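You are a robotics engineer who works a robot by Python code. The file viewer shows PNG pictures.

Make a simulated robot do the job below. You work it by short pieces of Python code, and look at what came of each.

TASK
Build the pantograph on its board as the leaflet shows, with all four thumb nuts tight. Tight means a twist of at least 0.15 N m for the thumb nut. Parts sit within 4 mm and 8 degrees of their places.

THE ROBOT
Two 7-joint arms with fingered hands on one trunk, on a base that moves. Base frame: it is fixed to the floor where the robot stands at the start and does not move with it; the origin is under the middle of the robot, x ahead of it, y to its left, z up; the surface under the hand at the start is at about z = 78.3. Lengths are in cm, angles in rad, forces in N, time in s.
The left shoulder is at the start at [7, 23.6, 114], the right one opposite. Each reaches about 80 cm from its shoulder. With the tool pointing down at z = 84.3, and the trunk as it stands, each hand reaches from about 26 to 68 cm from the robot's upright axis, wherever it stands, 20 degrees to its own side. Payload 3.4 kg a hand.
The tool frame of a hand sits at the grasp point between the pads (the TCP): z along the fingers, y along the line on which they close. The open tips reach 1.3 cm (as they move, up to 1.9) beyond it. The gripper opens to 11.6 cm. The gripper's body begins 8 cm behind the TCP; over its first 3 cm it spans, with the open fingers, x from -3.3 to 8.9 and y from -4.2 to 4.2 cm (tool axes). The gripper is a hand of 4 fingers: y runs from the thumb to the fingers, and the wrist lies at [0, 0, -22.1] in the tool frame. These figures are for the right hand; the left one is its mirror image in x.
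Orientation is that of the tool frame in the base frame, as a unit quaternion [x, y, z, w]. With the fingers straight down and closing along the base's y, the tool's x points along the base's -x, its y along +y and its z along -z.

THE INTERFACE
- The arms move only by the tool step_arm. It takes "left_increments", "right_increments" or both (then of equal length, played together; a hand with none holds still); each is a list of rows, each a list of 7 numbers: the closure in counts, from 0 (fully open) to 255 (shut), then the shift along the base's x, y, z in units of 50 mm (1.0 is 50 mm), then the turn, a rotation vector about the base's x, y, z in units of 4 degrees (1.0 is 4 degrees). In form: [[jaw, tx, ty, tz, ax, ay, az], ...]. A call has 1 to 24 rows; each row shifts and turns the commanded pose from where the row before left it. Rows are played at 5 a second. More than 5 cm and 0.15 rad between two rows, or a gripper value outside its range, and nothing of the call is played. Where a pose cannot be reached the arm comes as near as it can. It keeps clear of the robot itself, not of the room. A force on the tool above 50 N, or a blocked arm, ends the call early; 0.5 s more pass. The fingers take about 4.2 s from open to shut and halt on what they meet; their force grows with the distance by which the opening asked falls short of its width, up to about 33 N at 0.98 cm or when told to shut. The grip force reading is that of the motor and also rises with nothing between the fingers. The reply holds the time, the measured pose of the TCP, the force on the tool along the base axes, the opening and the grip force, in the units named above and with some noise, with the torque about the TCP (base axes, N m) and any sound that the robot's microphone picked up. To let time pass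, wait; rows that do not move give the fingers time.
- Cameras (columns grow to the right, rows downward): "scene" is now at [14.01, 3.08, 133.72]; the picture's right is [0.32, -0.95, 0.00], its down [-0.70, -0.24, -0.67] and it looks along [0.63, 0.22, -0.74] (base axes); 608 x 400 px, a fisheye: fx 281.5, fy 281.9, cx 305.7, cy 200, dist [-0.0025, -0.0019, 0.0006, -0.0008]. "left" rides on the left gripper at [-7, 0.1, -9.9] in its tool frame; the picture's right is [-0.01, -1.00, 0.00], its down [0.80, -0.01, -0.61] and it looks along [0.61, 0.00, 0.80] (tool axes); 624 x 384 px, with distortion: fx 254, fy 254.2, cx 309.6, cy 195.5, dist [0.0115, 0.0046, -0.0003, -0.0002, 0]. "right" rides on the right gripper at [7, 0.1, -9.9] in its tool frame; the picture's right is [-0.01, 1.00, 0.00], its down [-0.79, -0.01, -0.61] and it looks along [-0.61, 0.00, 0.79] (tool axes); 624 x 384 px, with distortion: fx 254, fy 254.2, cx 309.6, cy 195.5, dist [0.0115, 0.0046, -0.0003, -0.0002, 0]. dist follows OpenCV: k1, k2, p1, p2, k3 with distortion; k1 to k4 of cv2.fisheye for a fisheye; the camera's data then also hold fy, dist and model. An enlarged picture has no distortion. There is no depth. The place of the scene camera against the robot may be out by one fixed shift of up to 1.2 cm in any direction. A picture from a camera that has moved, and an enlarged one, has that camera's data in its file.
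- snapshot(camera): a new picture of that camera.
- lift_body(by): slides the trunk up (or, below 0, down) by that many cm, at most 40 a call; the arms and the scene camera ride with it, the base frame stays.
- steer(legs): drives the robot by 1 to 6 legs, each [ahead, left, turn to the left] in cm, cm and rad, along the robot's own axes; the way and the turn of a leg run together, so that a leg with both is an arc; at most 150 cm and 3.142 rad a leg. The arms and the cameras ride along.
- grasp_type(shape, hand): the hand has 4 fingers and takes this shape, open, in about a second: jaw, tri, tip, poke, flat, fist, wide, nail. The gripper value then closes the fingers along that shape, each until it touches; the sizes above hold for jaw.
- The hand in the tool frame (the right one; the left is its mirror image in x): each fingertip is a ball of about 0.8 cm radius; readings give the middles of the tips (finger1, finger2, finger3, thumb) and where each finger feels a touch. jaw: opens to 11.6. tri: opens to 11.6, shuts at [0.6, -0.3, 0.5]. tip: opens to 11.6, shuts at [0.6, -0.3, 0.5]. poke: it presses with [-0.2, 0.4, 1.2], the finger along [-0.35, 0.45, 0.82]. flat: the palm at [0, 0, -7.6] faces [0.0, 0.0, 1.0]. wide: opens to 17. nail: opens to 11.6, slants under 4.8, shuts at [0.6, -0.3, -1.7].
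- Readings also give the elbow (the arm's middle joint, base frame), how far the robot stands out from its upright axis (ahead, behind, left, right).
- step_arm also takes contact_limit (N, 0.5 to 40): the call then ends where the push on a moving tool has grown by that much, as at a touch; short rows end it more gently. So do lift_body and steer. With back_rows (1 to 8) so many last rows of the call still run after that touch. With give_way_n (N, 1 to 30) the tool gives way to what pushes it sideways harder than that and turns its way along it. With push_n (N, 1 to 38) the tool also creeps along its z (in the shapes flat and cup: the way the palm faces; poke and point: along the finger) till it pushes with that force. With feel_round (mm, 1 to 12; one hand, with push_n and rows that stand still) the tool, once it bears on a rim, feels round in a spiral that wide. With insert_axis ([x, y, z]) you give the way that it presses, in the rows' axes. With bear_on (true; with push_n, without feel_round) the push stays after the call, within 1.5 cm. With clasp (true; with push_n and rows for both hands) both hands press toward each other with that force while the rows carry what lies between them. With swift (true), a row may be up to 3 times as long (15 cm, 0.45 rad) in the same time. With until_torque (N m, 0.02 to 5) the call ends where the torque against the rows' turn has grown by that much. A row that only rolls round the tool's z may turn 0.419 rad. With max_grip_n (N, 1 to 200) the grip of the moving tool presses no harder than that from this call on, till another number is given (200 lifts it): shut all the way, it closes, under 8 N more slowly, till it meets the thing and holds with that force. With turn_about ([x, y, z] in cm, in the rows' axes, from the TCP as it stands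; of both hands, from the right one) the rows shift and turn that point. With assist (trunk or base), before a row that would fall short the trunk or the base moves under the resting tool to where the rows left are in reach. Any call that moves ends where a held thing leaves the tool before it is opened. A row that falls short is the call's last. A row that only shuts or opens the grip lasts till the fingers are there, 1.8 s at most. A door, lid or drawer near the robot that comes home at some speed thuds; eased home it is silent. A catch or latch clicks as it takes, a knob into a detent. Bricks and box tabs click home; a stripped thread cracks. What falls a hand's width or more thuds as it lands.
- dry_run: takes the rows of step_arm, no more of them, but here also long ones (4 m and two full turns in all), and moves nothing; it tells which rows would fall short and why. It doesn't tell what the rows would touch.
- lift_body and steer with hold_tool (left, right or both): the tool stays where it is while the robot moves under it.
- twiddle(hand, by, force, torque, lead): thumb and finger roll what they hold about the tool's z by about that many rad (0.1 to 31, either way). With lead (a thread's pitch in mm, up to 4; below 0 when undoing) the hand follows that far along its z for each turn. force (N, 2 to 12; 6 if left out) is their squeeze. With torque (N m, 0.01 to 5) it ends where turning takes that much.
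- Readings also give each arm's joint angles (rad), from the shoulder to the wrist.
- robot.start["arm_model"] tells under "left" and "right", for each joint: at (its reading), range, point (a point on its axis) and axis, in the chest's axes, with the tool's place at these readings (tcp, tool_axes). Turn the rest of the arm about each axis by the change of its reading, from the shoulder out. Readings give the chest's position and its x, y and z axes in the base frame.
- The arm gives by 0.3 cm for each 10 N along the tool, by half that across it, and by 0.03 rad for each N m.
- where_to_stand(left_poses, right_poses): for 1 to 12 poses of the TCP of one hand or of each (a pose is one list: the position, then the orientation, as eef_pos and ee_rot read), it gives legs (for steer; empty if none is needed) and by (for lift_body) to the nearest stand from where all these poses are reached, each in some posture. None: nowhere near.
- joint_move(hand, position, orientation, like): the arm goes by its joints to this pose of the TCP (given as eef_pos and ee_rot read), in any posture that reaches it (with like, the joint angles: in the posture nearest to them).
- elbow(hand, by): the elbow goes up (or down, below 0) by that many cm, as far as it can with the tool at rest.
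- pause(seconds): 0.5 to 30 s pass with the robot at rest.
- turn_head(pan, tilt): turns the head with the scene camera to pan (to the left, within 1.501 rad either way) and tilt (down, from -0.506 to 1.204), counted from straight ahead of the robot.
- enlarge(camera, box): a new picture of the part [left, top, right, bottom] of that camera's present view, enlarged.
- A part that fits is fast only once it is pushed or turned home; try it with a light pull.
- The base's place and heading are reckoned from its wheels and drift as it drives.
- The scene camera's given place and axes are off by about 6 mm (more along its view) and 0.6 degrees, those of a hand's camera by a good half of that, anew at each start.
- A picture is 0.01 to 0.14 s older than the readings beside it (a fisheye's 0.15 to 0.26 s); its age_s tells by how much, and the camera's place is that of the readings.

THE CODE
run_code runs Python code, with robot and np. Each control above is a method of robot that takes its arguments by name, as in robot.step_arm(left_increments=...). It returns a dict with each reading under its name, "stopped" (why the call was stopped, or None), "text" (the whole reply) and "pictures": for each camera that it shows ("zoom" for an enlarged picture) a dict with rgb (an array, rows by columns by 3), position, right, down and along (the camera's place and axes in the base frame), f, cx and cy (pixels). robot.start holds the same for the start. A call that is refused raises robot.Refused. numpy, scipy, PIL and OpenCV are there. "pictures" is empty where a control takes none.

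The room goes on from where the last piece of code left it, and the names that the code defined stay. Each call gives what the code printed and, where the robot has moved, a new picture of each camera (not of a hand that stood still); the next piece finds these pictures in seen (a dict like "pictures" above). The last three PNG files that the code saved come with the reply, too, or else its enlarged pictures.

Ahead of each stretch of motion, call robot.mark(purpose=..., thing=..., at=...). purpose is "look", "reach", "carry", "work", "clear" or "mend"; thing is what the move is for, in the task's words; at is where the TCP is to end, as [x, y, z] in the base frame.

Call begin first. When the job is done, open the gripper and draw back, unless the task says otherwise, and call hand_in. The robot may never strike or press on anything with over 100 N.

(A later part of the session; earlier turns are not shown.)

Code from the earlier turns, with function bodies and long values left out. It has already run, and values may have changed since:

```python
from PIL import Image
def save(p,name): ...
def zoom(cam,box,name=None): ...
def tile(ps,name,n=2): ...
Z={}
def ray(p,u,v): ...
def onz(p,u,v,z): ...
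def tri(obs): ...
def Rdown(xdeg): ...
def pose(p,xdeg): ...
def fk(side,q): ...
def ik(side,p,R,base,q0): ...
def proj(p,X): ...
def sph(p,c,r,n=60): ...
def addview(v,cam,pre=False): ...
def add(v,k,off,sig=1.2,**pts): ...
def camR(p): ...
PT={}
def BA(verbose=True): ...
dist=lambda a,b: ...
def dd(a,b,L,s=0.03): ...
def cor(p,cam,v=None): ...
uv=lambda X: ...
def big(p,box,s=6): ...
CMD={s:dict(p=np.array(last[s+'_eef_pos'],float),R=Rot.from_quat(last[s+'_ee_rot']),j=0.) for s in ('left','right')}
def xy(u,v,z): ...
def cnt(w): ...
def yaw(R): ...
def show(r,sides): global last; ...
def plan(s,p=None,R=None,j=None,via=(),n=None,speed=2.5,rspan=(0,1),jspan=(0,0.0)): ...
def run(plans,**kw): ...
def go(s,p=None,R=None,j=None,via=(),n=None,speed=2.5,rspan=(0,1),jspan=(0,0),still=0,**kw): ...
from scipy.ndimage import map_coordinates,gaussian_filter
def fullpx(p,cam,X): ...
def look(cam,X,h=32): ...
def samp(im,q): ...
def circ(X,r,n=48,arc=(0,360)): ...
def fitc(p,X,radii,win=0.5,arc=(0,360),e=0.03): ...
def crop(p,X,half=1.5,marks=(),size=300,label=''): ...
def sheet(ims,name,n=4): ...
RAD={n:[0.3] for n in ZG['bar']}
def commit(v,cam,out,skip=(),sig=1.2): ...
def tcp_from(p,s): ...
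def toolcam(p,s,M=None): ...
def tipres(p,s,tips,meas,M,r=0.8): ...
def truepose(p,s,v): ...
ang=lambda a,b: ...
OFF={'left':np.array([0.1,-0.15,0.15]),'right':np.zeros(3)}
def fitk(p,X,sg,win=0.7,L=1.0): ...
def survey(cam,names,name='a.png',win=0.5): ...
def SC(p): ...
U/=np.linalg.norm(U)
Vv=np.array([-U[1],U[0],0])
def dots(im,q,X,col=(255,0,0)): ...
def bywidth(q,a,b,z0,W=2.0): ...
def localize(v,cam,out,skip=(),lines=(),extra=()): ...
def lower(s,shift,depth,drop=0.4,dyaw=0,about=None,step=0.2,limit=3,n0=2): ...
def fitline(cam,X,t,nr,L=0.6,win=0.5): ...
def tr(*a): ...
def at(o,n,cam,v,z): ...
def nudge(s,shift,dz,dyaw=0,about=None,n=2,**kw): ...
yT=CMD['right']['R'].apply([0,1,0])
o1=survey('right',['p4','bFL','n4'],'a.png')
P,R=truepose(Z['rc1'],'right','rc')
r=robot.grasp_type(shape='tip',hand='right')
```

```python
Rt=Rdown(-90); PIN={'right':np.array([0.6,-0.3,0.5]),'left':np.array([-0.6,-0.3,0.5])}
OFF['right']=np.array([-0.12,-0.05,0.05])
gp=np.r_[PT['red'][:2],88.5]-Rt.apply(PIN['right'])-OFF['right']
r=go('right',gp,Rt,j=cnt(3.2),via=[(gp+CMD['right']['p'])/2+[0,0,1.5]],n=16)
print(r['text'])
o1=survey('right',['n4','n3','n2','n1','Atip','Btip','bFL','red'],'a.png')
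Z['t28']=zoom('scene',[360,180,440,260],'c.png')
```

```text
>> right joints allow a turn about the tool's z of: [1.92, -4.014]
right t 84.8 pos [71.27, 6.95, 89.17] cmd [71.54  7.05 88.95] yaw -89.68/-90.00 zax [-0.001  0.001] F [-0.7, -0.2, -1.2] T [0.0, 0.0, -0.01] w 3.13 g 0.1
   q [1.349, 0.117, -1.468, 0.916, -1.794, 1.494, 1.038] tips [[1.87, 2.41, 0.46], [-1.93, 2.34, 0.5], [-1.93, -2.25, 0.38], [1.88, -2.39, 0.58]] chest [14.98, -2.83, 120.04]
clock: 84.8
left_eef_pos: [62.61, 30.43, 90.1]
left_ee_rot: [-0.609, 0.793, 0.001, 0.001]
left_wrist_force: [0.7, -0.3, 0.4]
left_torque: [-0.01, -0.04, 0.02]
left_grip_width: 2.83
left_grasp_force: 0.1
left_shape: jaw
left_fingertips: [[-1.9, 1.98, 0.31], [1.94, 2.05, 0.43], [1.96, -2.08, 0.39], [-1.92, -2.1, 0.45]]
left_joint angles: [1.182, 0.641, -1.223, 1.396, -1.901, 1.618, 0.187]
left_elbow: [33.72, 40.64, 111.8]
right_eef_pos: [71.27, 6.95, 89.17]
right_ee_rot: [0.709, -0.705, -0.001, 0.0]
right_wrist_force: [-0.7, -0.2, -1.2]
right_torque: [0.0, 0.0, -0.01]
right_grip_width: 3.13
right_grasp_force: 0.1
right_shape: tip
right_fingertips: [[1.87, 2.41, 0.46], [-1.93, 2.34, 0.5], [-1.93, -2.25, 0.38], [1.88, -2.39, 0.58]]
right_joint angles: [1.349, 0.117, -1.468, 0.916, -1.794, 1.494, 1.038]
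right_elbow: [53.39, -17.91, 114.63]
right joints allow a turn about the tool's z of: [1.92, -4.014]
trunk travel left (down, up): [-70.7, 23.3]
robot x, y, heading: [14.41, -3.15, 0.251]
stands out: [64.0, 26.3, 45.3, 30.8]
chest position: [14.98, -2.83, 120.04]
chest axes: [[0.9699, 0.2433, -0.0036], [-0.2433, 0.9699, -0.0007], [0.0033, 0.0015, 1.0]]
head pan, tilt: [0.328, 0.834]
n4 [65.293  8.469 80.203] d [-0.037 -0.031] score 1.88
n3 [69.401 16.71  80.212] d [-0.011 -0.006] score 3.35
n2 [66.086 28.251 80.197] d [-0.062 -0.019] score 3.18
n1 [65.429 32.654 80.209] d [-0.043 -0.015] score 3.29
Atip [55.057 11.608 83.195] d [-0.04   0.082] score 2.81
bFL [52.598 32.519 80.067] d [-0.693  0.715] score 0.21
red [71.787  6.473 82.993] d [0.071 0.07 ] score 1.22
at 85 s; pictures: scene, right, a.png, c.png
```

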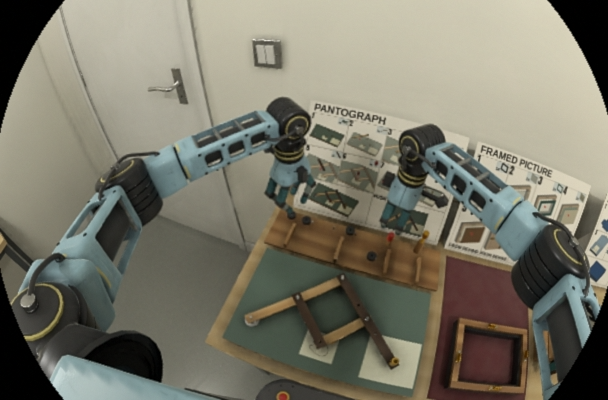

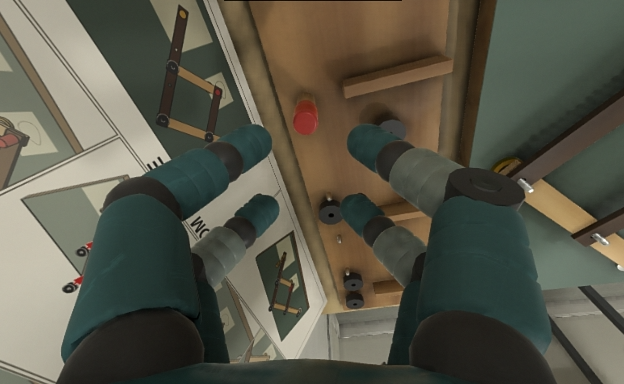

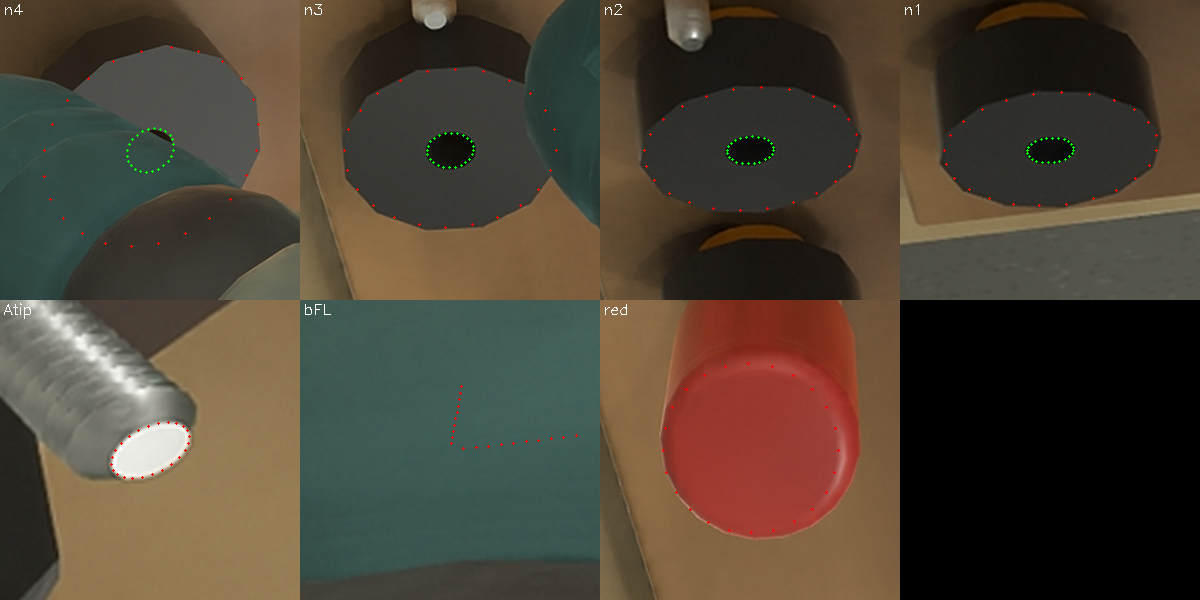

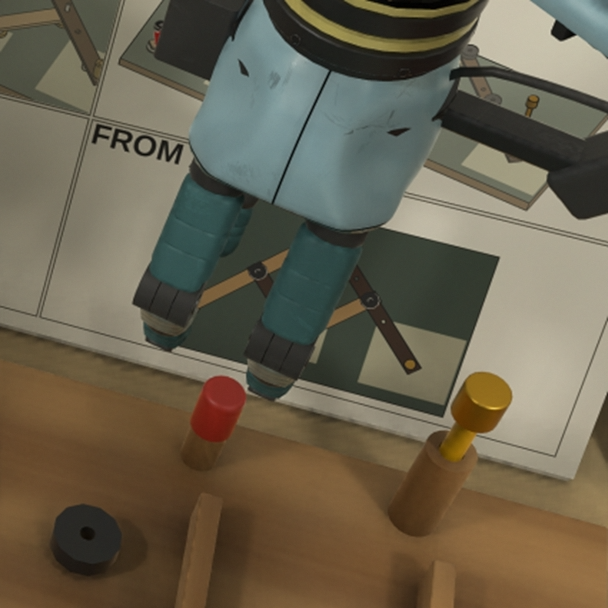

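```python
localize('re','right',o1,skip=('bFL','red'))
P,R=truepose(o1['n3'][0],'right','re'); OFF['right']=P-CMD['right']['p']; print(OFF['right'],yaw(R))
o3=survey('scene',['p3','p4','q3','q2','bNL','bFL','n3','n4'],'a.png'); localize('s13','scene',o3)
PT['T2']=np.r_[PT['T'][:2],81.87];RAD['T2']=[0.31]
o3b=survey('scene',['Atip','Btip','Mtip','T2'],'b.png',win=0.25)
for n in o3b: X=at(o3b,n,'scene','s13',PT[n][2]); print(n,X,X-PT[n]); PT[n]=X
PIN={'right':np.array([1.89,0,0.42]),'left':np.array([-1.89,0.08,0.42])}
gp=np.r_[PT['red'][:2],82.25]-R.apply(PIN['right'])-OFF['right']
r=go('right',gp,via=[gp+[0,0,3.5]],n=7,contact_limit=4)
Z['rf1']=zoom('right',[235,85,385,200],'c.png')
```

```text
re res [-0.5  2.3  1.1  0.1 -1.1  0.  -0.5 -0.1  0.7 -2.6] corr [ 0.03  -0.028  0.036] [ 0.    -0.059  0.026]
[-0.092 -0.086  0.132] -89.67763847317654
p3 [37.277  3.778 80.081] d [-0.111 -0.021] score 1.67
p4 [35.649 10.612 80.08 ] d [-0.111 -0.009] score 1.72
q3 [ 40.365 -13.992  80.077] d [-0.115 -0.034] score 1.73
q2 [ 50.317 -11.622  80.077] d [-0.094 -0.03 ] score 1.70
bNL [28.904 25.978 80.074] d [-0.131  0.013] score 1.10
bFL [53.231 31.801 80.067] d [-0.06  -0.002] score 0.98
n3 [69.354 16.705 80.212] d [-0.059 -0.01 ] score 2.92
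n4 [65.257  8.492 80.203] d [-0.073 -0.007] score 2.83
s13 res [-0.1 -0.1  0.  -0.1  0.1 -0.2  0.1  0.2  0.3 -0.4 -0.6  0.3 -0.2  0.2  0.1  0.2] corr [ 0.1    0.023 -0.072] [-0.007 -0.019  0.007]
Atip [55.028 11.583 83.195] d [-0.069  0.057] score 1.67
Btip [49.157  2.25  83.195] d [-0.084 -0.015] score 1.85
Mtip [45.663 17.392 83.195] d [-0.061  0.085] score 1.70
T2 [39.868  8.155 81.87 ] d [-0.059  0.097] score 1.00
Atip [55.114 11.594 83.195] [0.018 0.068 0.   ]
Btip [49.25   2.27  83.195] [0.01  0.006 0.   ]
Mtip [45.758 17.394 83.195] [0.034 0.087 0.   ]
T2 [39.972  8.168 81.87 ] [0.045 0.109 0.   ]
  >> right joints allow a turn about the tool's z of: [2.094, -3.84]
right t 88.6 pos [71.59, 8.32, 82.62] cmd [71.8   8.38 82.54] yaw -89.68/-90.00 zax [-0.     0.003] F [-0.5, -0.6, -0.2] T [0.05, -0.02, 0.01] w 3.13 g 0.0
   q [1.26, -0.042, -1.504, 0.627, -1.822, 1.361, 0.927] tips [[1.87, 2.41, 0.46], [-1.93, 2.34, 0.5], [-1.93, -2.25, 0.38], [1.88, -2.39, 0.58]] chest [14.98, -2.82, 120.04]
at 89 s; pictures: scene, right, a.png, b.png, c.png
```

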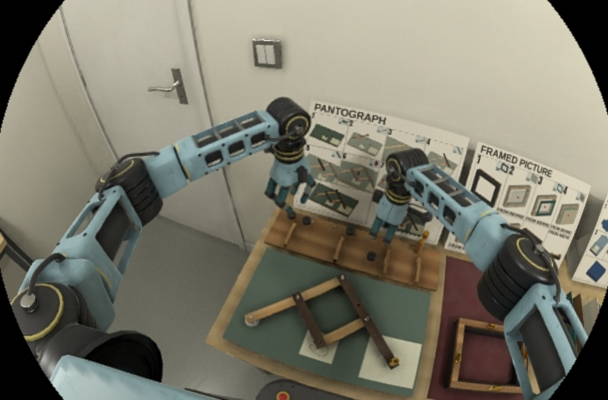

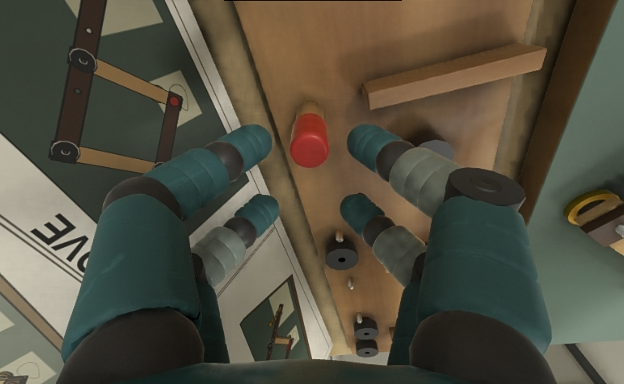

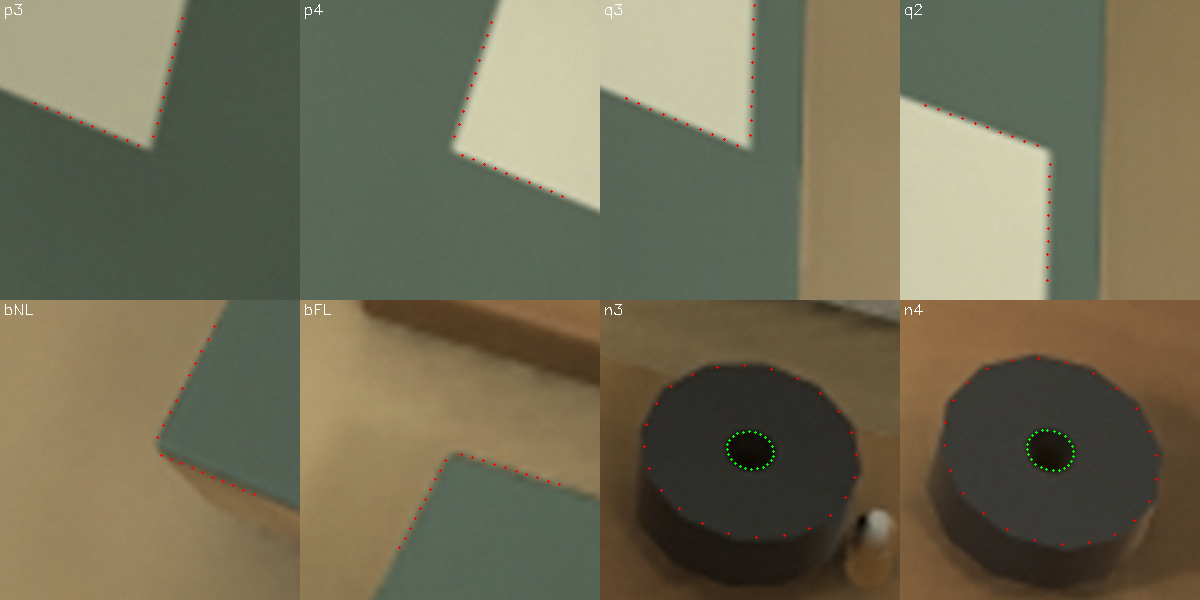

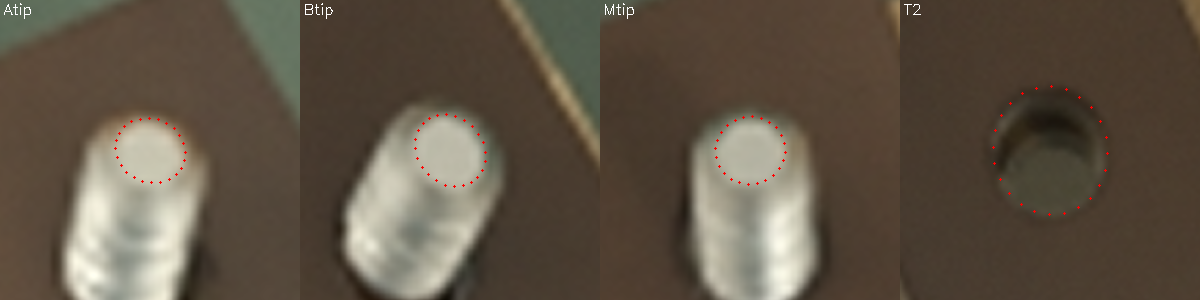

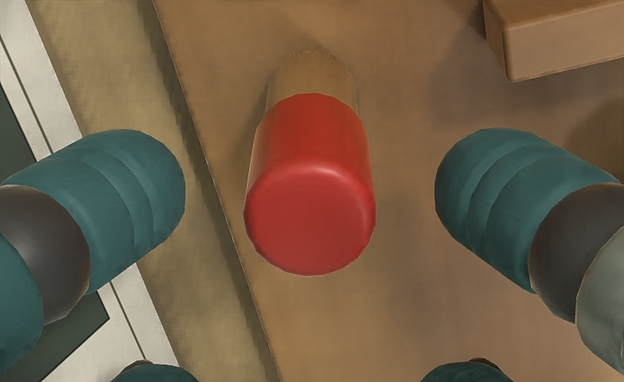

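```python
X=onz(toolcam(Z['rf1'],'right'),310,219,-0.3); print(X)
assert abs(X[0]-1.89)<0.2
r=go('right',j=cnt(0.8),n=1,still=3,max_grip_n=8)
Z['rg1']=zoom('right',[235,85,385,200],'c.png')
```

```text
[ 1.904  0.015 -0.3  ]
  >> left_mean force: [-0.04, -0.13, 0.21]
  >> right_mean force: [-0.14, -0.09, 0.01]
  >> right_touch: [[1.78, 0.77, 0.45], -, -, [1.88, -0.75, 0.5]]
  >> right joints allow a turn about the tool's z of: [2.094, -3.84]
right t 90.3 pos [71.58, 8.32, 82.61] cmd [71.8   8.38 82.54] yaw -89.68/-90.00 zax [-0.     0.003] F [0.6, 0.4, 0.0] T [-0.01, -0.03, -0.01] w 1.27 g 7.8
   q [1.26, -0.042, -1.504, 0.627, -1.822, 1.361, 0.927] tips [[1.85, 1.41, 0.41], [-1.84, 0.59, 0.04], [-1.89, -0.65, 0.11], [1.92, -1.3, 0.46]] chest [14.98, -2.81, 120.04]
at 90 s; pictures: scene, right, c.png
```

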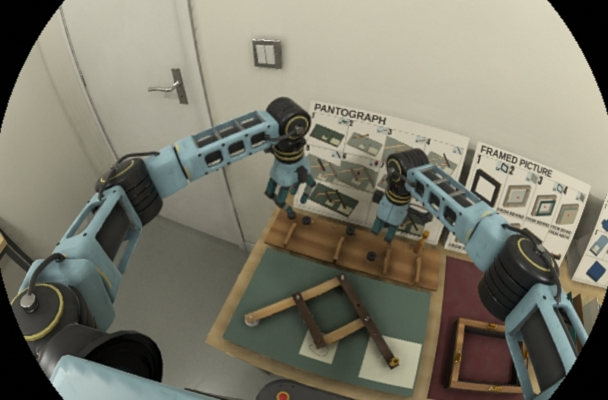

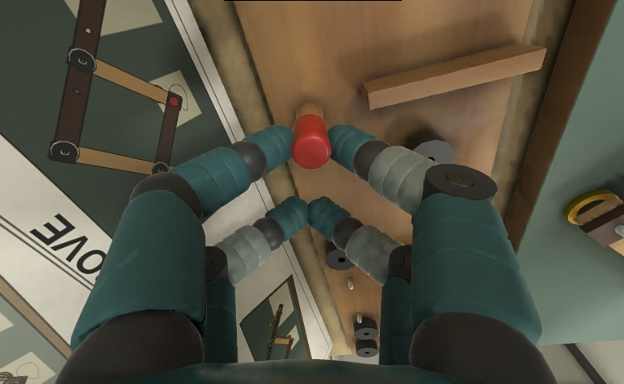

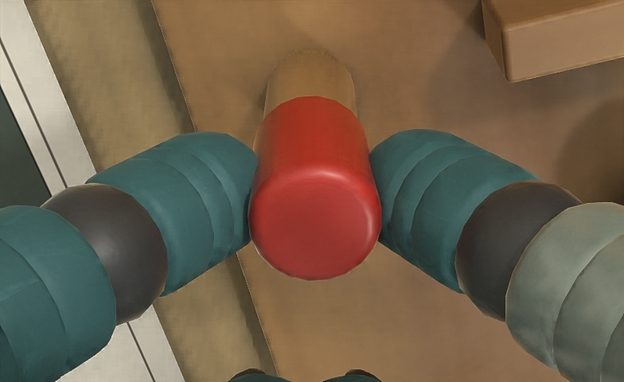

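```python
Th=np.array([39.945,8.135,81.87])
OFF['right']=np.array([-0.16,-0.06,0.12])
Rt=CMD['right']['R']; pinT=np.array([1.9,0.05,0.42])
tp=np.r_[Th[:2],82.25+(81.87-81.0)+2.7]-Rt.apply(pinT)-OFF['right']; c=CMD['right']['p']
robot.mark(purpose="carry",thing="red tracer pin",at=(tp-[0,0,2.7]).round(1).tolist())
rows,cc=plan('right',c+[0,0,2.2],n=3); CMD['right']=cc
rows2,cc=plan('right',tp,via=[c+[0,0,5.6],tp+[0,0,2.0]],n=15)
r=run({'right':(rows+rows2,cc)})
Z['rh1']=zoom('right',[235,85,385,200]);Z['rh2']=zoom('right',[260,65,364,129]);tile([Z['rh1'],Z['rh2']],'b.png')
o1=survey('right',['p1','p3','p4','bFL','bNL','Mtip','Atip','Btip'],'a.png')
Z['t29']=zoom('scene',[295,305,350,365],'c.png')
```

```text
>> right_touch: [[1.78, 0.81, 0.39], -, -, [1.88, -0.68, 0.37]]
  >> right joints allow a turn about the tool's z of: [1.222, -5.061]
right t 95.1 pos [39.94, 10.14, 86.23] cmd [40.15 10.1  86.12] yaw -89.92/-90.00 zax [-0.004  0.004] F [0.2, 0.5, 0.8] T [0.0, -0.01, 0.02] w 1.27 g 7.6
   q [1.169, 0.115, -1.653, 1.916, -1.99, 1.583, 2.058] tips [[1.85, 1.41, 0.41], [-1.84, 0.59, 0.04], [-1.89, -0.65, 0.11], [1.92, -1.3, 0.46]] chest [15.01, -2.8, 120.09]
p1 [41.002 12.448 80.075] d [-0.601  0.435] score 0.77
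p3 [37.318  3.769 80.081] d [-0.07 -0.03] score 1.80
p4 [35.809 10.117 80.08 ] d [ 0.048 -0.505] score 1.31
bFL [52.607 31.893 80.067] d [-0.683  0.09 ] score 0.44
bNL [29.453 26.712 80.074] d [0.419 0.747] score 1.10
Mtip [46.15  16.913 83.195] d [ 0.392 -0.481] score 0.99
Atip [55.089 11.592 83.195] d [-0.025 -0.001] score 1.93
at 95 s; pictures: scene, right, b.png, a.png, c.png
```

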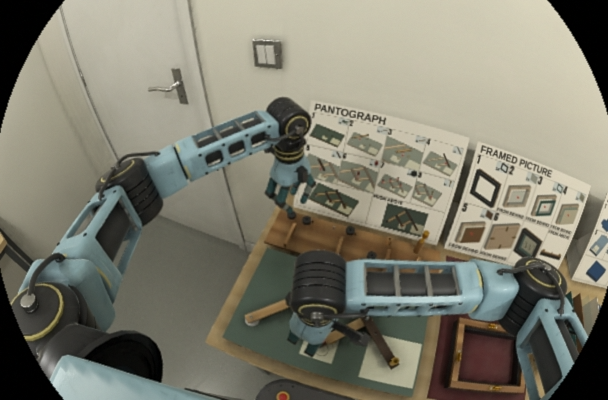

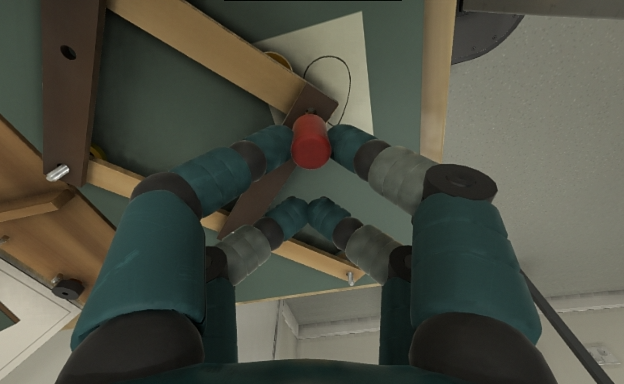

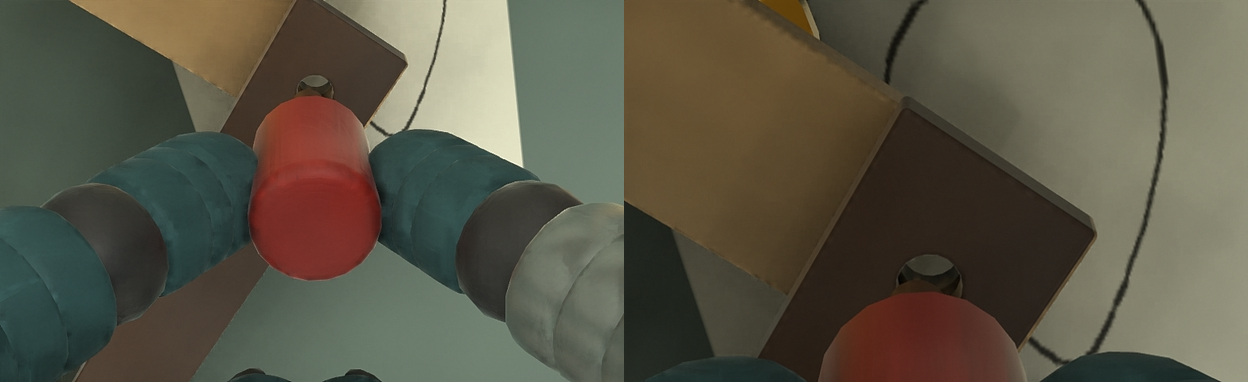

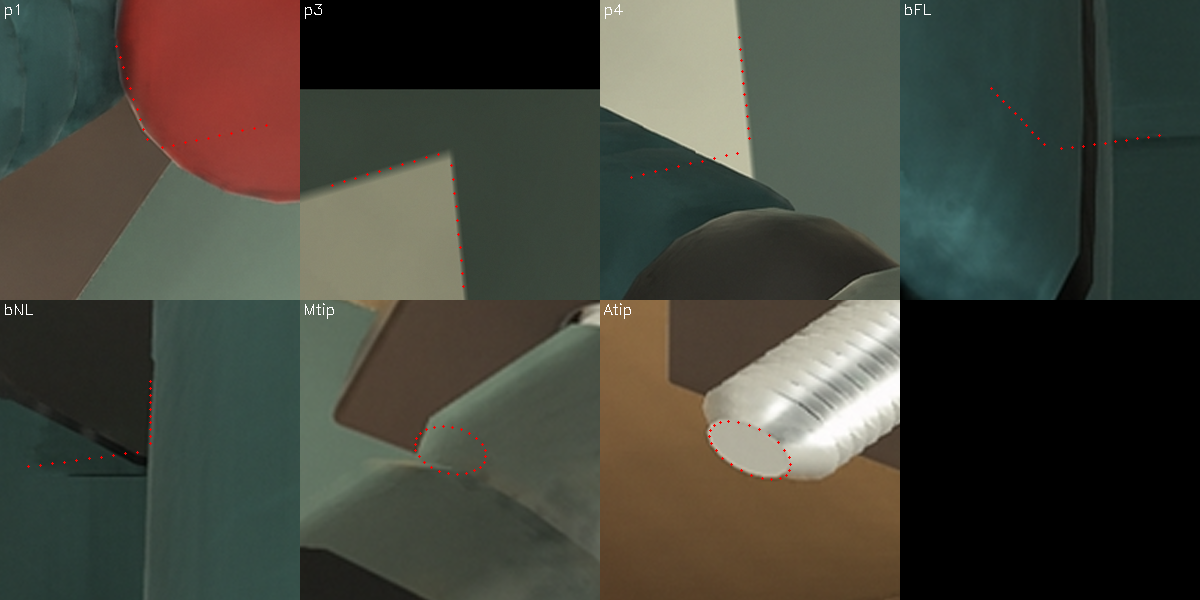

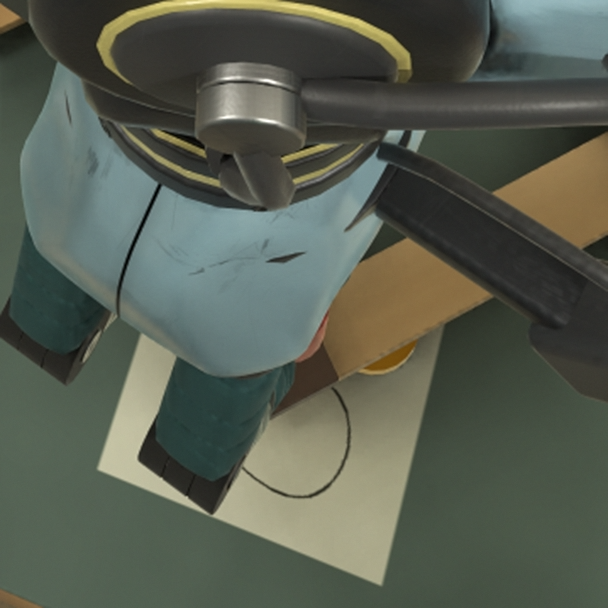

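```python
o1=survey('right',['p3','Atip','Otip','n2'],'a.png'); ln=[fitline('right',PT['p3']-4*U,U,Vv,win=0.3),fitline('right',PT['p3']+4*Vv,Vv,U,win=0.3)]
localize('rh','right',o1,lines=ln); P,R=truepose(Z['rh1'],'right','rh'); print(P,yaw(R),R.as_matrix()[:,2],P-CMD['right']['p'])
q=cor(Z['rh2'],'right','rh'); Hh=onz(q,929-624,284,81.87); print('hole',Hh,R.inv().apply(Hh-P))
def gam(im,g=0.6): return (255*(np.asarray(im)/255.)**g).astype(np.uint8)
Image.fromarray(gam(big(Z['rh2'],(190,230,410,382),5))).save('b.png')
p=look('left',np.array([40,8.2,84.]),40); save(p,'c.png'); Z['lh']=p
qt=toolcam(Z['rh1'],'right')
print('top',onz(qt,315,223,-0.3),'before',onz(qt,310,219,-0.3))
print('bottom rim',onz(qt,313,96,1.6),'before',onz(qt,310.5,93.5,1.6))
```

```text
p3 [37.318  3.769 80.081] d [-0.07 -0.03] score 1.79
Atip [55.099 11.59  83.195] d [-0.015 -0.004] score 1.96
Otip [36.321 23.199 82.695] d [-0.047  0.045] score 2.07
n2 [66.217 28.297 80.197] d [0.069 0.027] score 3.14
line -0.075 5.86
line 0.01 3.51
rh res [ 0.1  0.6 -0.9 -0.6  0.7 -0.2  1.   0.2 -0.2 -0. ] corr [ 0.073  0.034 -0.034] [-0.022  0.021  0.052]
[39.995 10.038 86.15 ] -89.8478774162841 [-0.004  0.003 -1.   ] [-0.16  -0.057  0.03 ]
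hole [39.913  8.199 81.87 ] [1.853 0.07  4.274]
top [ 1.85   0.076 -0.3  ] before [ 1.904  0.015 -0.3  ]
bottom rim [2.731 0.053 1.6  ] before [2.765 0.02  1.6  ]
at 95 s; pictures: a.png, b.png, c.png
```

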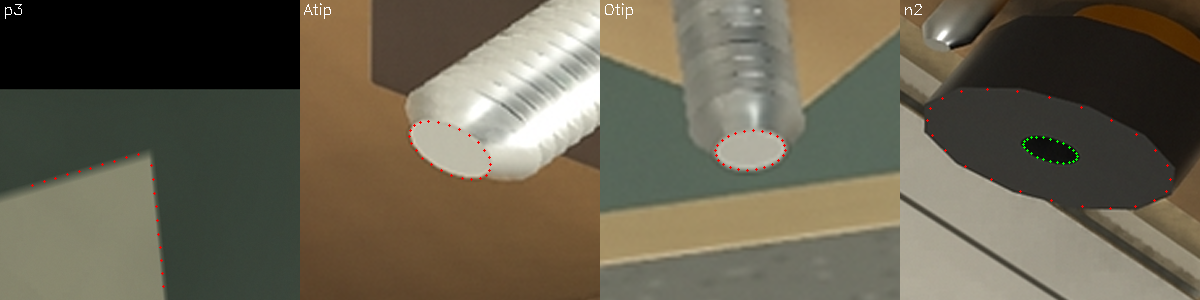

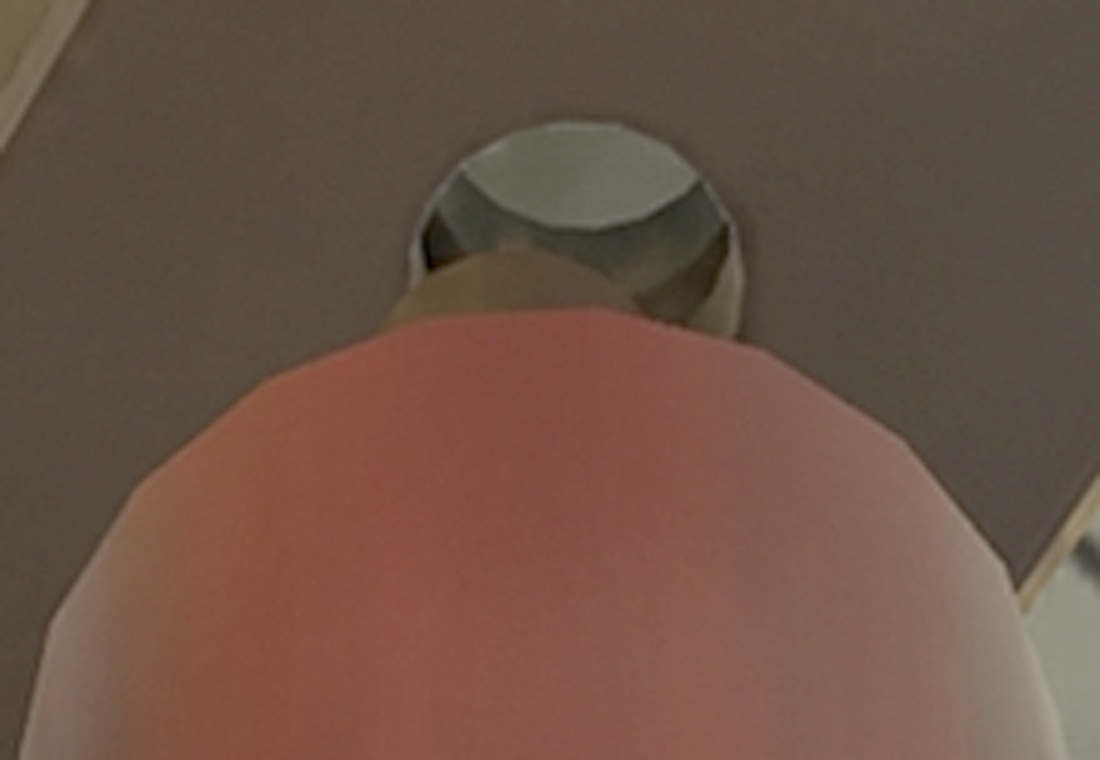

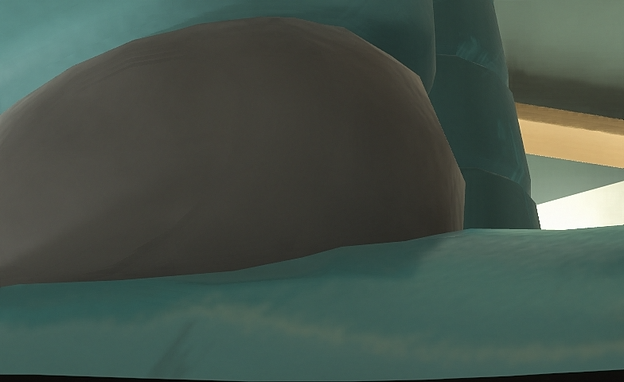

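```python
r=lower('right',[-0.12,0.02],1.8,drop=0.45,limit=2,step=0.17)
Z['ri1']=zoom('right',[235,85,385,200]);Z['ri2']=zoom('right',[260,75,364,139]);tile([Z['ri1'],Z['ri2']],'b.png')
Z['t30']=zoom('scene',[295,290,385,375],'c.png')
```

```text
>> right_touch: [[1.77, 0.81, 0.36], -, -, [1.93, -0.77, 0.51]]
  >> right joints allow a turn about the tool's z of: [1.396, -5.061]
right t 97.5 pos [39.83, 10.05, 84.44] cmd [40.03 10.12 84.32] yaw -89.92/-90.00 zax [-0.004  0.004] F [0.3, -0.9, -0.6] T [0.0, -0.03, -0.05] w 1.22 g 8.4
   q [1.145, 0.112, -1.688, 1.888, -2.025, 1.55, 2.049] tips [[1.85, 1.41, 0.41], [-1.84, 0.59, 0.04], [-1.89, -0.65, 0.11], [1.92, -1.3, 0.46]] chest [15.01, -2.8, 120.09]
at 97 s; pictures: scene, right, b.png, c.png
```

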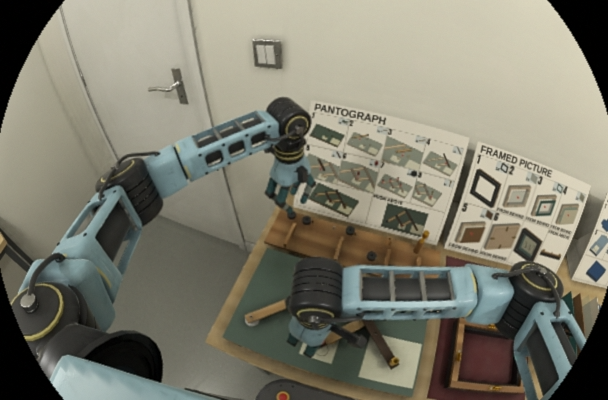

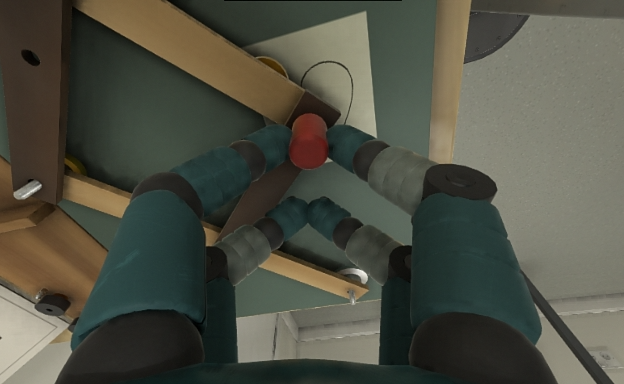

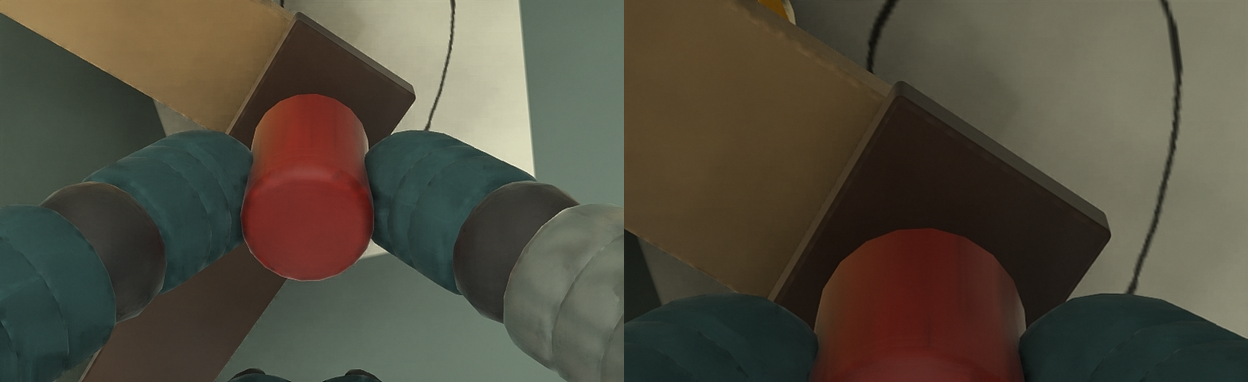

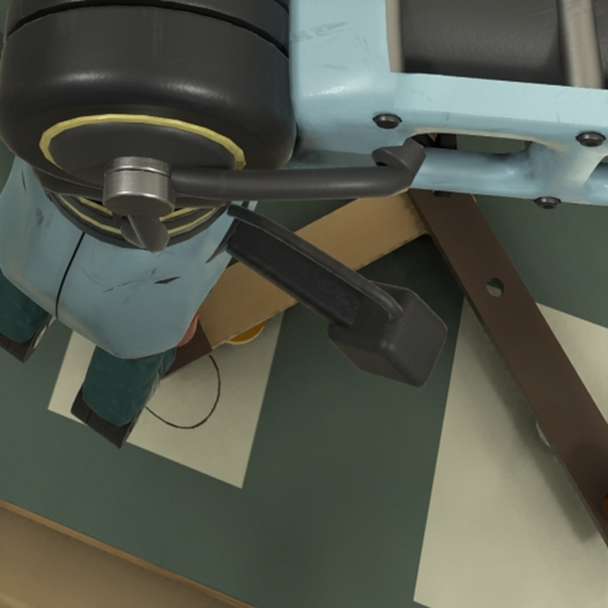

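```python
r=lower('right',[0,0],0.92,drop=0.15,n0=1,limit=2,step=0.13)
Z['rj1']=zoom('right',[235,85,385,200]);Z['rj2']=zoom('right',[260,75,364,139]);tile([Z['rj1'],Z['rj2']],'b.png')
o1=survey('right',['p3','Atip','Otip'],'a.png'); localize('rj','right',o1); P,R=truepose(Z['rj1'],'right','rj'); print(P)
```

```text
STOPPED stopped in row 7 (right hand): the force on the tool changed by as much as was asked; the commanded pose now lies on the row's line, as far along as the tool got
  >> right_touch: [[1.77, 0.79, 0.39], -, -, [1.87, -0.8, 0.35]]
  >> right joints allow a turn about the tool's z of: [1.396, -5.061]
  >> stopped in row 7 (right hand): the force on the tool changed by as much as was asked; the commanded pose now lies on the row's line, as far along as the tool got
right t 99.5 pos [39.78, 10.21, 83.69] cmd [39.78 10.21 83.69] yaw -89.92/-90.00 zax [-0.004  0.004] F [0.9, 0.4, 1.5] T [-0.02, -0.03, 0.02] w 1.21 g 7.7
   q [1.134, 0.11, -1.698, 1.876, -2.039, 1.538, 2.046] tips [[1.89, 1.28, 0.4], [-1.84, 0.59, 0.04], [-1.89, -0.65, 0.11], [1.92, -1.3, 0.46]] chest [15.03, -2.81, 120.08]
p3 [37.317  3.909 80.081] d [-0.071  0.11 ] score 1.79
Otip [36.316 23.291 82.695] d [-0.053  0.136] score 1.81
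rj res [-0.1 -0.1  0.2  0. ] corr [ 0.064 -0.105 -0.01 ] [-0.009 -0.018  0.045]
[39.871 10.142 83.646]
at 100 s; pictures: scene, right, b.png, a.png
```

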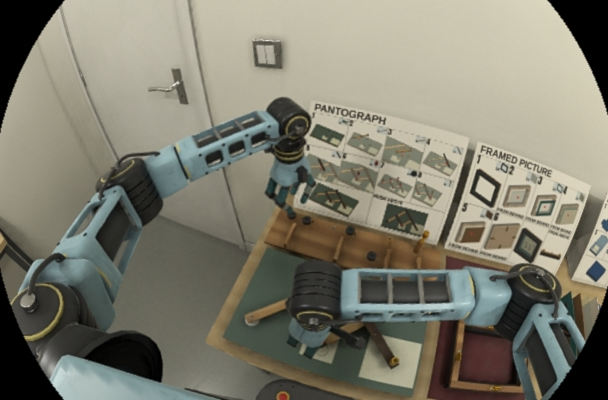

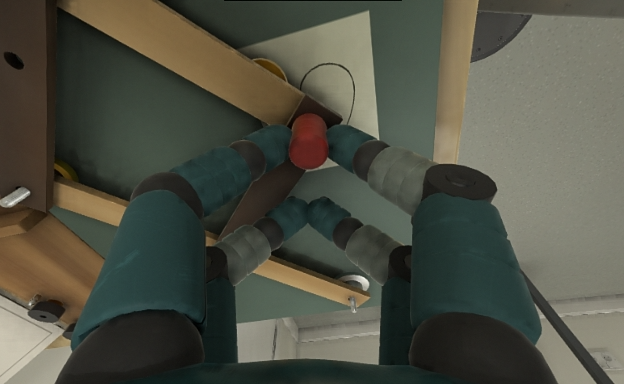

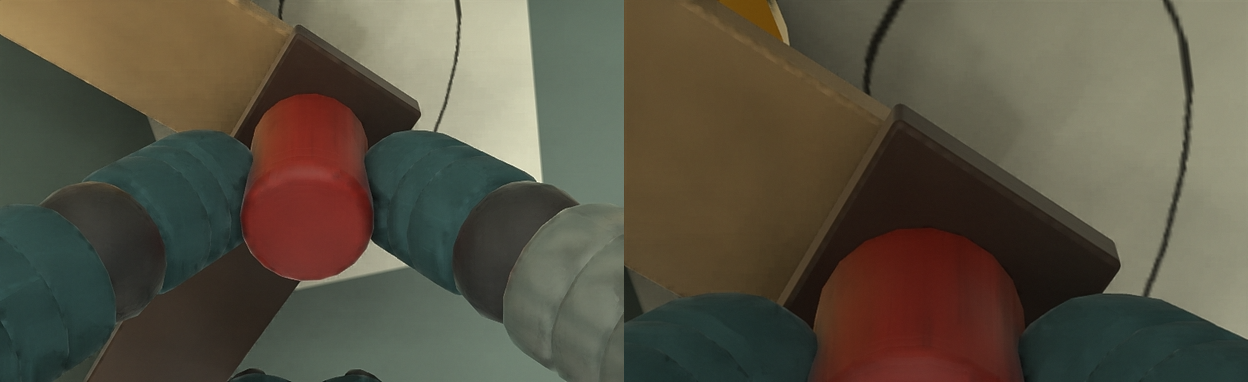

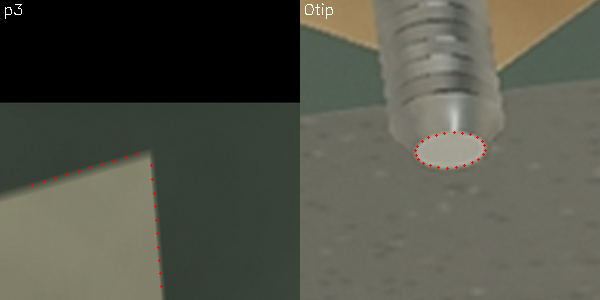

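```python
CMD['right']['p'][2]=83.56
c=CMD['right']['p'].copy()
robot.mark(purpose="clear",thing="red tracer pin",at=(c+[0,0,4]).round(1).tolist())
r=go('right',j=cnt(3.5),n=1)
OFF['right']=np.array([-0.13,-0.05,0.08]); Rt=Rdown(-85)
gp=np.r_[PT['n4'][:2],82.6]-Rt.apply(PIN['right'])-OFF['right']
robot.mark(purpose="reach",thing="thumb nut",at=(gp-[0,0,2.6]).round(1).tolist())
r=go('right',gp,Rt,via=[c+[0,0,4.5],gp+[0,0,4.5]],n=15,rspan=(0.2,0.8))
o1=survey('right',['n4','n3','n2','n1','Atip','Btip'],'a.png')
Z['t31']=zoom('scene',[295,300,385,375],'c.png')
Z['rk1']=zoom('right',[235,85,385,200],'b.png')
```

```text
>> left_mean force: [-0.09, 0.12, -0.08]
  >> right_mean force: [-0.04, -0.09, 0.45]
  >> right joints allow a turn about the tool's z of: [1.396, -5.061]
right t 100.7 pos [39.81, 10.18, 83.65] cmd [40.03 10.12 83.56] yaw -89.92/-90.00 zax [-0.003  0.006] F [0.4, 0.3, -0.4] T [0.02, 0.03, 0.03] w 3.48 g 0.1
   q [1.134, 0.112, -1.7, 1.876, -2.039, 1.536, 2.044] tips [[1.9, 2.42, 0.43], [-1.96, 2.38, 0.42], [-1.93, -2.41, 0.35], [1.85, -2.59, 0.48]] chest [15.01, -2.8, 120.09]
  >> right joints allow a turn about the tool's z of: [1.92, -4.014]
right t 104.2 pos [65.13, 10.34, 83.02] cmd [65.3  10.43 82.94] yaw -85.06/-85.00 zax [-0.002  0.004] F [-0.7, -1.3, 0.4] T [-0.01, -0.01, 0.0] w 3.51 g 0.0
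   q [1.241, 0.075, -1.546, 1.035, -1.855, 1.4, 1.14] tips [[1.9, 2.42, 0.43], [-1.81, 2.48, 0.56], [-1.94, -2.47, 0.39], [1.85, -2.59, 0.48]] chest [15.0, -2.67, 119.99]
n4 [65.393  8.477 80.203] d [ 0.063 -0.022] score 3.01
n3 [69.766 16.687 80.212] d [ 0.354 -0.029] score 1.33
n2 [66.152 28.128 80.197] d [ 0.004 -0.143] score 3.44
n1 [65.49  32.515 80.209] d [ 0.018 -0.154] score 3.76
Atip [54.828 11.278 83.195] d [-0.286 -0.315] score 0.90
at 104 s; pictures: scene, right, a.png, c.png, b.png
```

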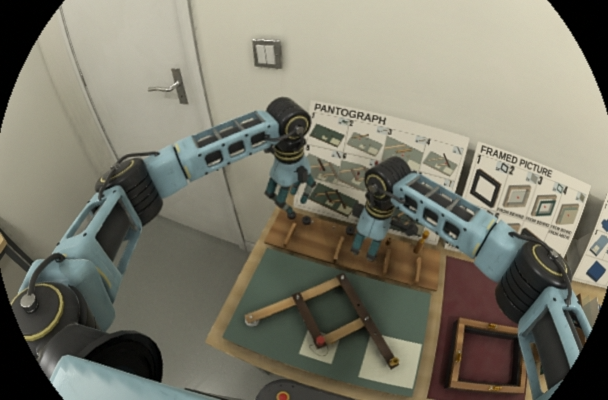

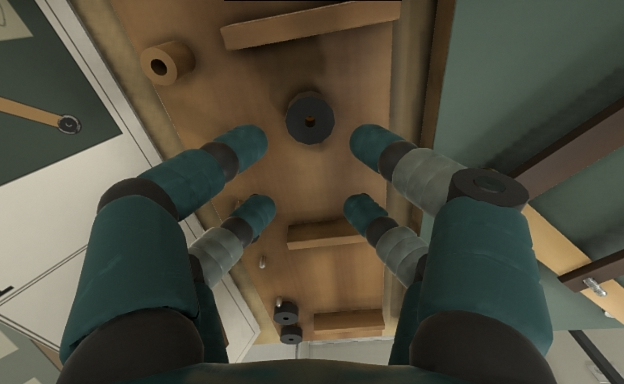

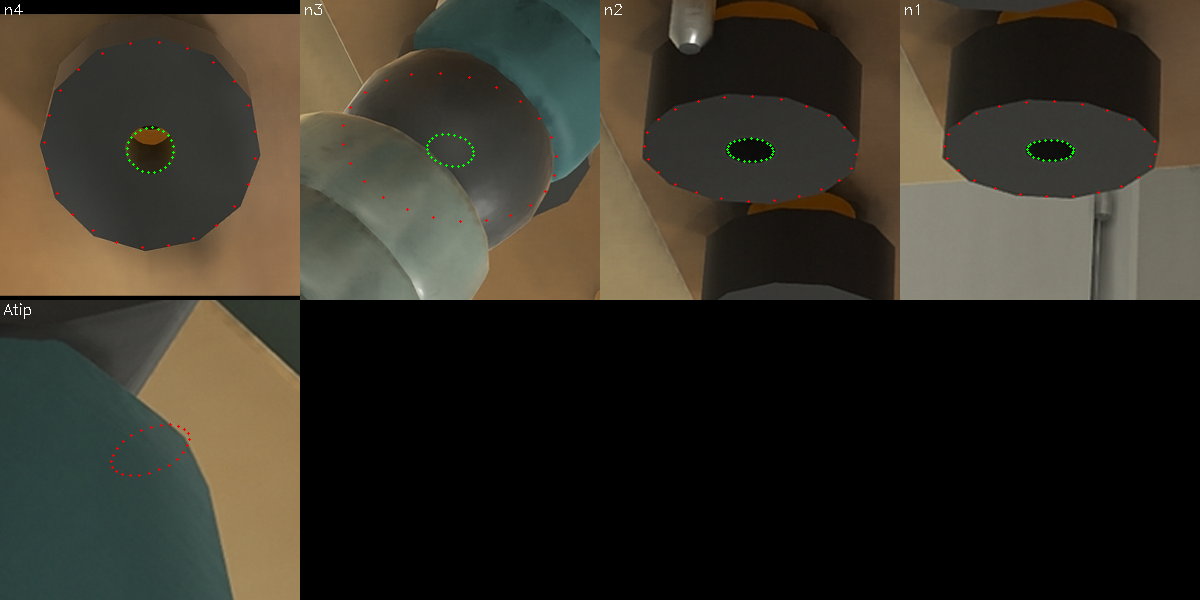

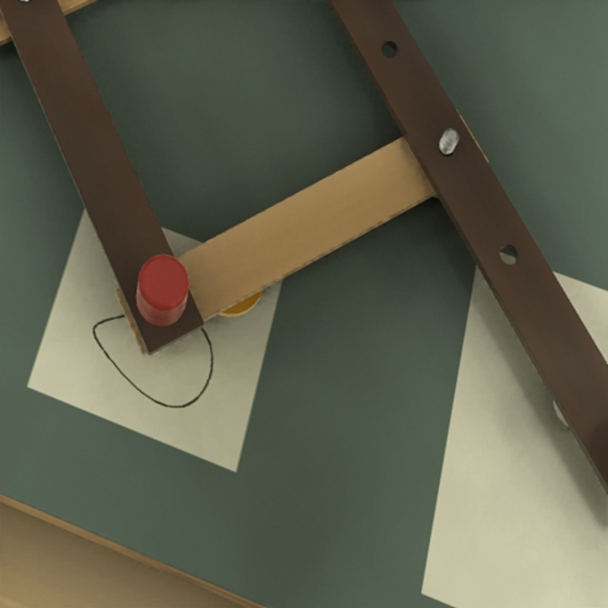

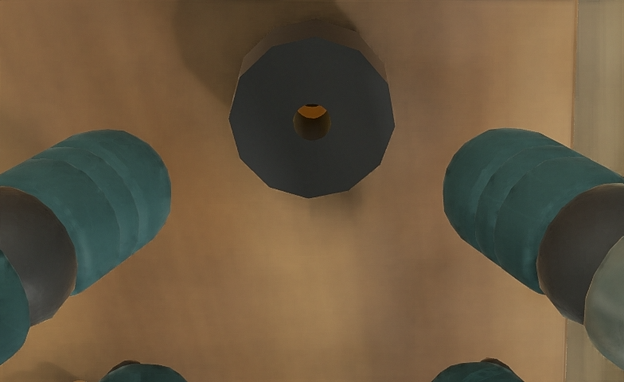

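```python
def nutphase(q,X,Rv=1.225):
    im=gaussian_filter(np.sqrt(np.asarray(q['rgb']).astype(float)),(0.7,0.7,0)); t=np.radians(np.arange(0,360,2.)); best=[]
    for ph in np.arange(0,30,1.):
        for Rv in (1.2,1.21,1.22,1.23,1.24,1.25):
            rr=Rv*np.cos(np.pi/12)/np.cos((t-np.radians(ph)+np.pi/12)%(np.pi/6)-np.pi/12); D=np.c_[np.cos(t),np.sin(t),0*t]
            best.append((np.linalg.norm(samp(im,proj(q,X+D*(rr+.01)[:,None]))-samp(im,proj(q,X+D*(rr-.01)[:,None])),axis=1).mean(),ph,Rv))
    return max(best)[1:]   # world angle of a flat's normal, mod 30
localize('rk','right',o1,skip=('n3','Atip'))
q=cor(o1['n4'][0],'right','rk'); ph=nutphase(q,onz(q,*o1['n4'][1],PT['n4'][2])); print(ph)
P,R=truepose(Z['rk1'],'right','rk'); OFF['right']=P-CMD['right']['p']; print(OFF['right'],R.inv().apply(PT['n4']-P),yaw(R))
o3=survey('scene',['p3','p4','q3','q2','bNL','bFL','n3'],'a.png'); localize('s14','scene',o3)
o3b=survey('scene',['Atip','Btip','Mtip'],'b.png',win=0.25)
for n in o3b: X=at(o3b,n,'scene','s14',PT[n][2]); print(n,X,X-PT[n]); PT[n]=X
yw=-72+((ph[0]+72+15)%30-15); print(yw)
Rt=Rdown(yw); gp=np.r_[PT['n4'][:2],81.0]-Rt.apply(PIN['right'])-OFF['right']
rows,cc=plan('right',gp,Rt,n=3); rows+=[[cc['j'],0,0,-0.2/5,0,0,0]]*7; cc['p']=gp-[0,0,1.4]
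r=run({'right':(rows,cc)},contact_limit=2.5)
if r['stopped']: CMD['right']['p']=np.r_[gp[:2],r['right_eef_pos'][2]-OFF['right'][2]]
Z['rl1']=zoom('right',[235,85,385,200],'c.png')
```

```text
rk res [ 0.3 -0.  -0.7  0.2  0.1 -0.1] corr [-0.064 -0.006  0.061] [ 0.017  0.01  -0.103]
(np.float64(17.0), 1.25)
[-0.089 -0.042  0.07 ] [1.902 0.03  2.802] -85.06391765573572
p3 [37.289  3.798 80.081] d [-0.099 -0.001] score 1.66
p4 [35.661 10.632 80.08 ] d [-0.1    0.011] score 1.72
q3 [ 40.378 -13.971  80.077] d [-0.102 -0.013] score 1.73
q2 [ 50.328 -11.6    80.077] d [-0.083 -0.009] score 1.70
bNL [28.918 25.994 80.074] d [-0.117  0.029] score 1.10
bFL [53.235 31.815 80.067] d [-0.055  0.011] score 0.99
n3 [69.353 16.721 80.212] d [-0.059  0.006] score 2.96
s14 res [-0.  -0.1  0.1 -0.   0.1 -0.1  0.1  0.3  0.4 -0.4 -0.6  0.2 -0.2  0.2] corr [ 0.079  0.009 -0.061] [-0.01  -0.027  0.007]
Atip [55.033 11.605 83.195] d [-0.081  0.011] score 1.36
Btip [49.177  2.31  83.195] d [-0.074  0.04 ] score 1.56
Mtip [45.676 17.415 83.195] d [-0.082  0.021] score 1.67
Atip [55.113 11.599 83.195] [-0.001  0.005  0.   ]
Btip [49.262  2.312 83.195] [0.011 0.042 0.   ]
Mtip [45.761 17.402 83.195] [0.004 0.008 0.   ]
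-73.0
STOPPED stopped in row 10 (right hand): the force on the tool changed by as much as was asked; the commanded pose now lies on the row's line, as far along as the tool got
  >> right joints allow a turn about the tool's z of: [2.094, -3.84]
  >> stopped in row 10 (right hand): the force on the tool changed by as much as was asked; the commanded pose now lies on the row's line, as far along as the tool got
right t 107.1 pos [64.8, 10.24, 80.06] cmd [64.8  10.24 80.06] yaw -73.01/-73.00 zax [0.001 0.002] F [-0.3, -0.8, 0.5] T [0.02, -0.02, 0.01] w 3.57 g 0.1
   q [1.204, 0.054, -1.585, 0.991, -1.868, 1.34, 0.922] tips [[1.9, 2.42, 0.43], [-1.85, 2.56, 0.49], [-1.94, -2.47, 0.39], [1.85, -2.59, 0.48]] chest [15.0, -2.68, 119.98]
at 107 s; pictures: scene, right, a.png, b.png, c.png
```

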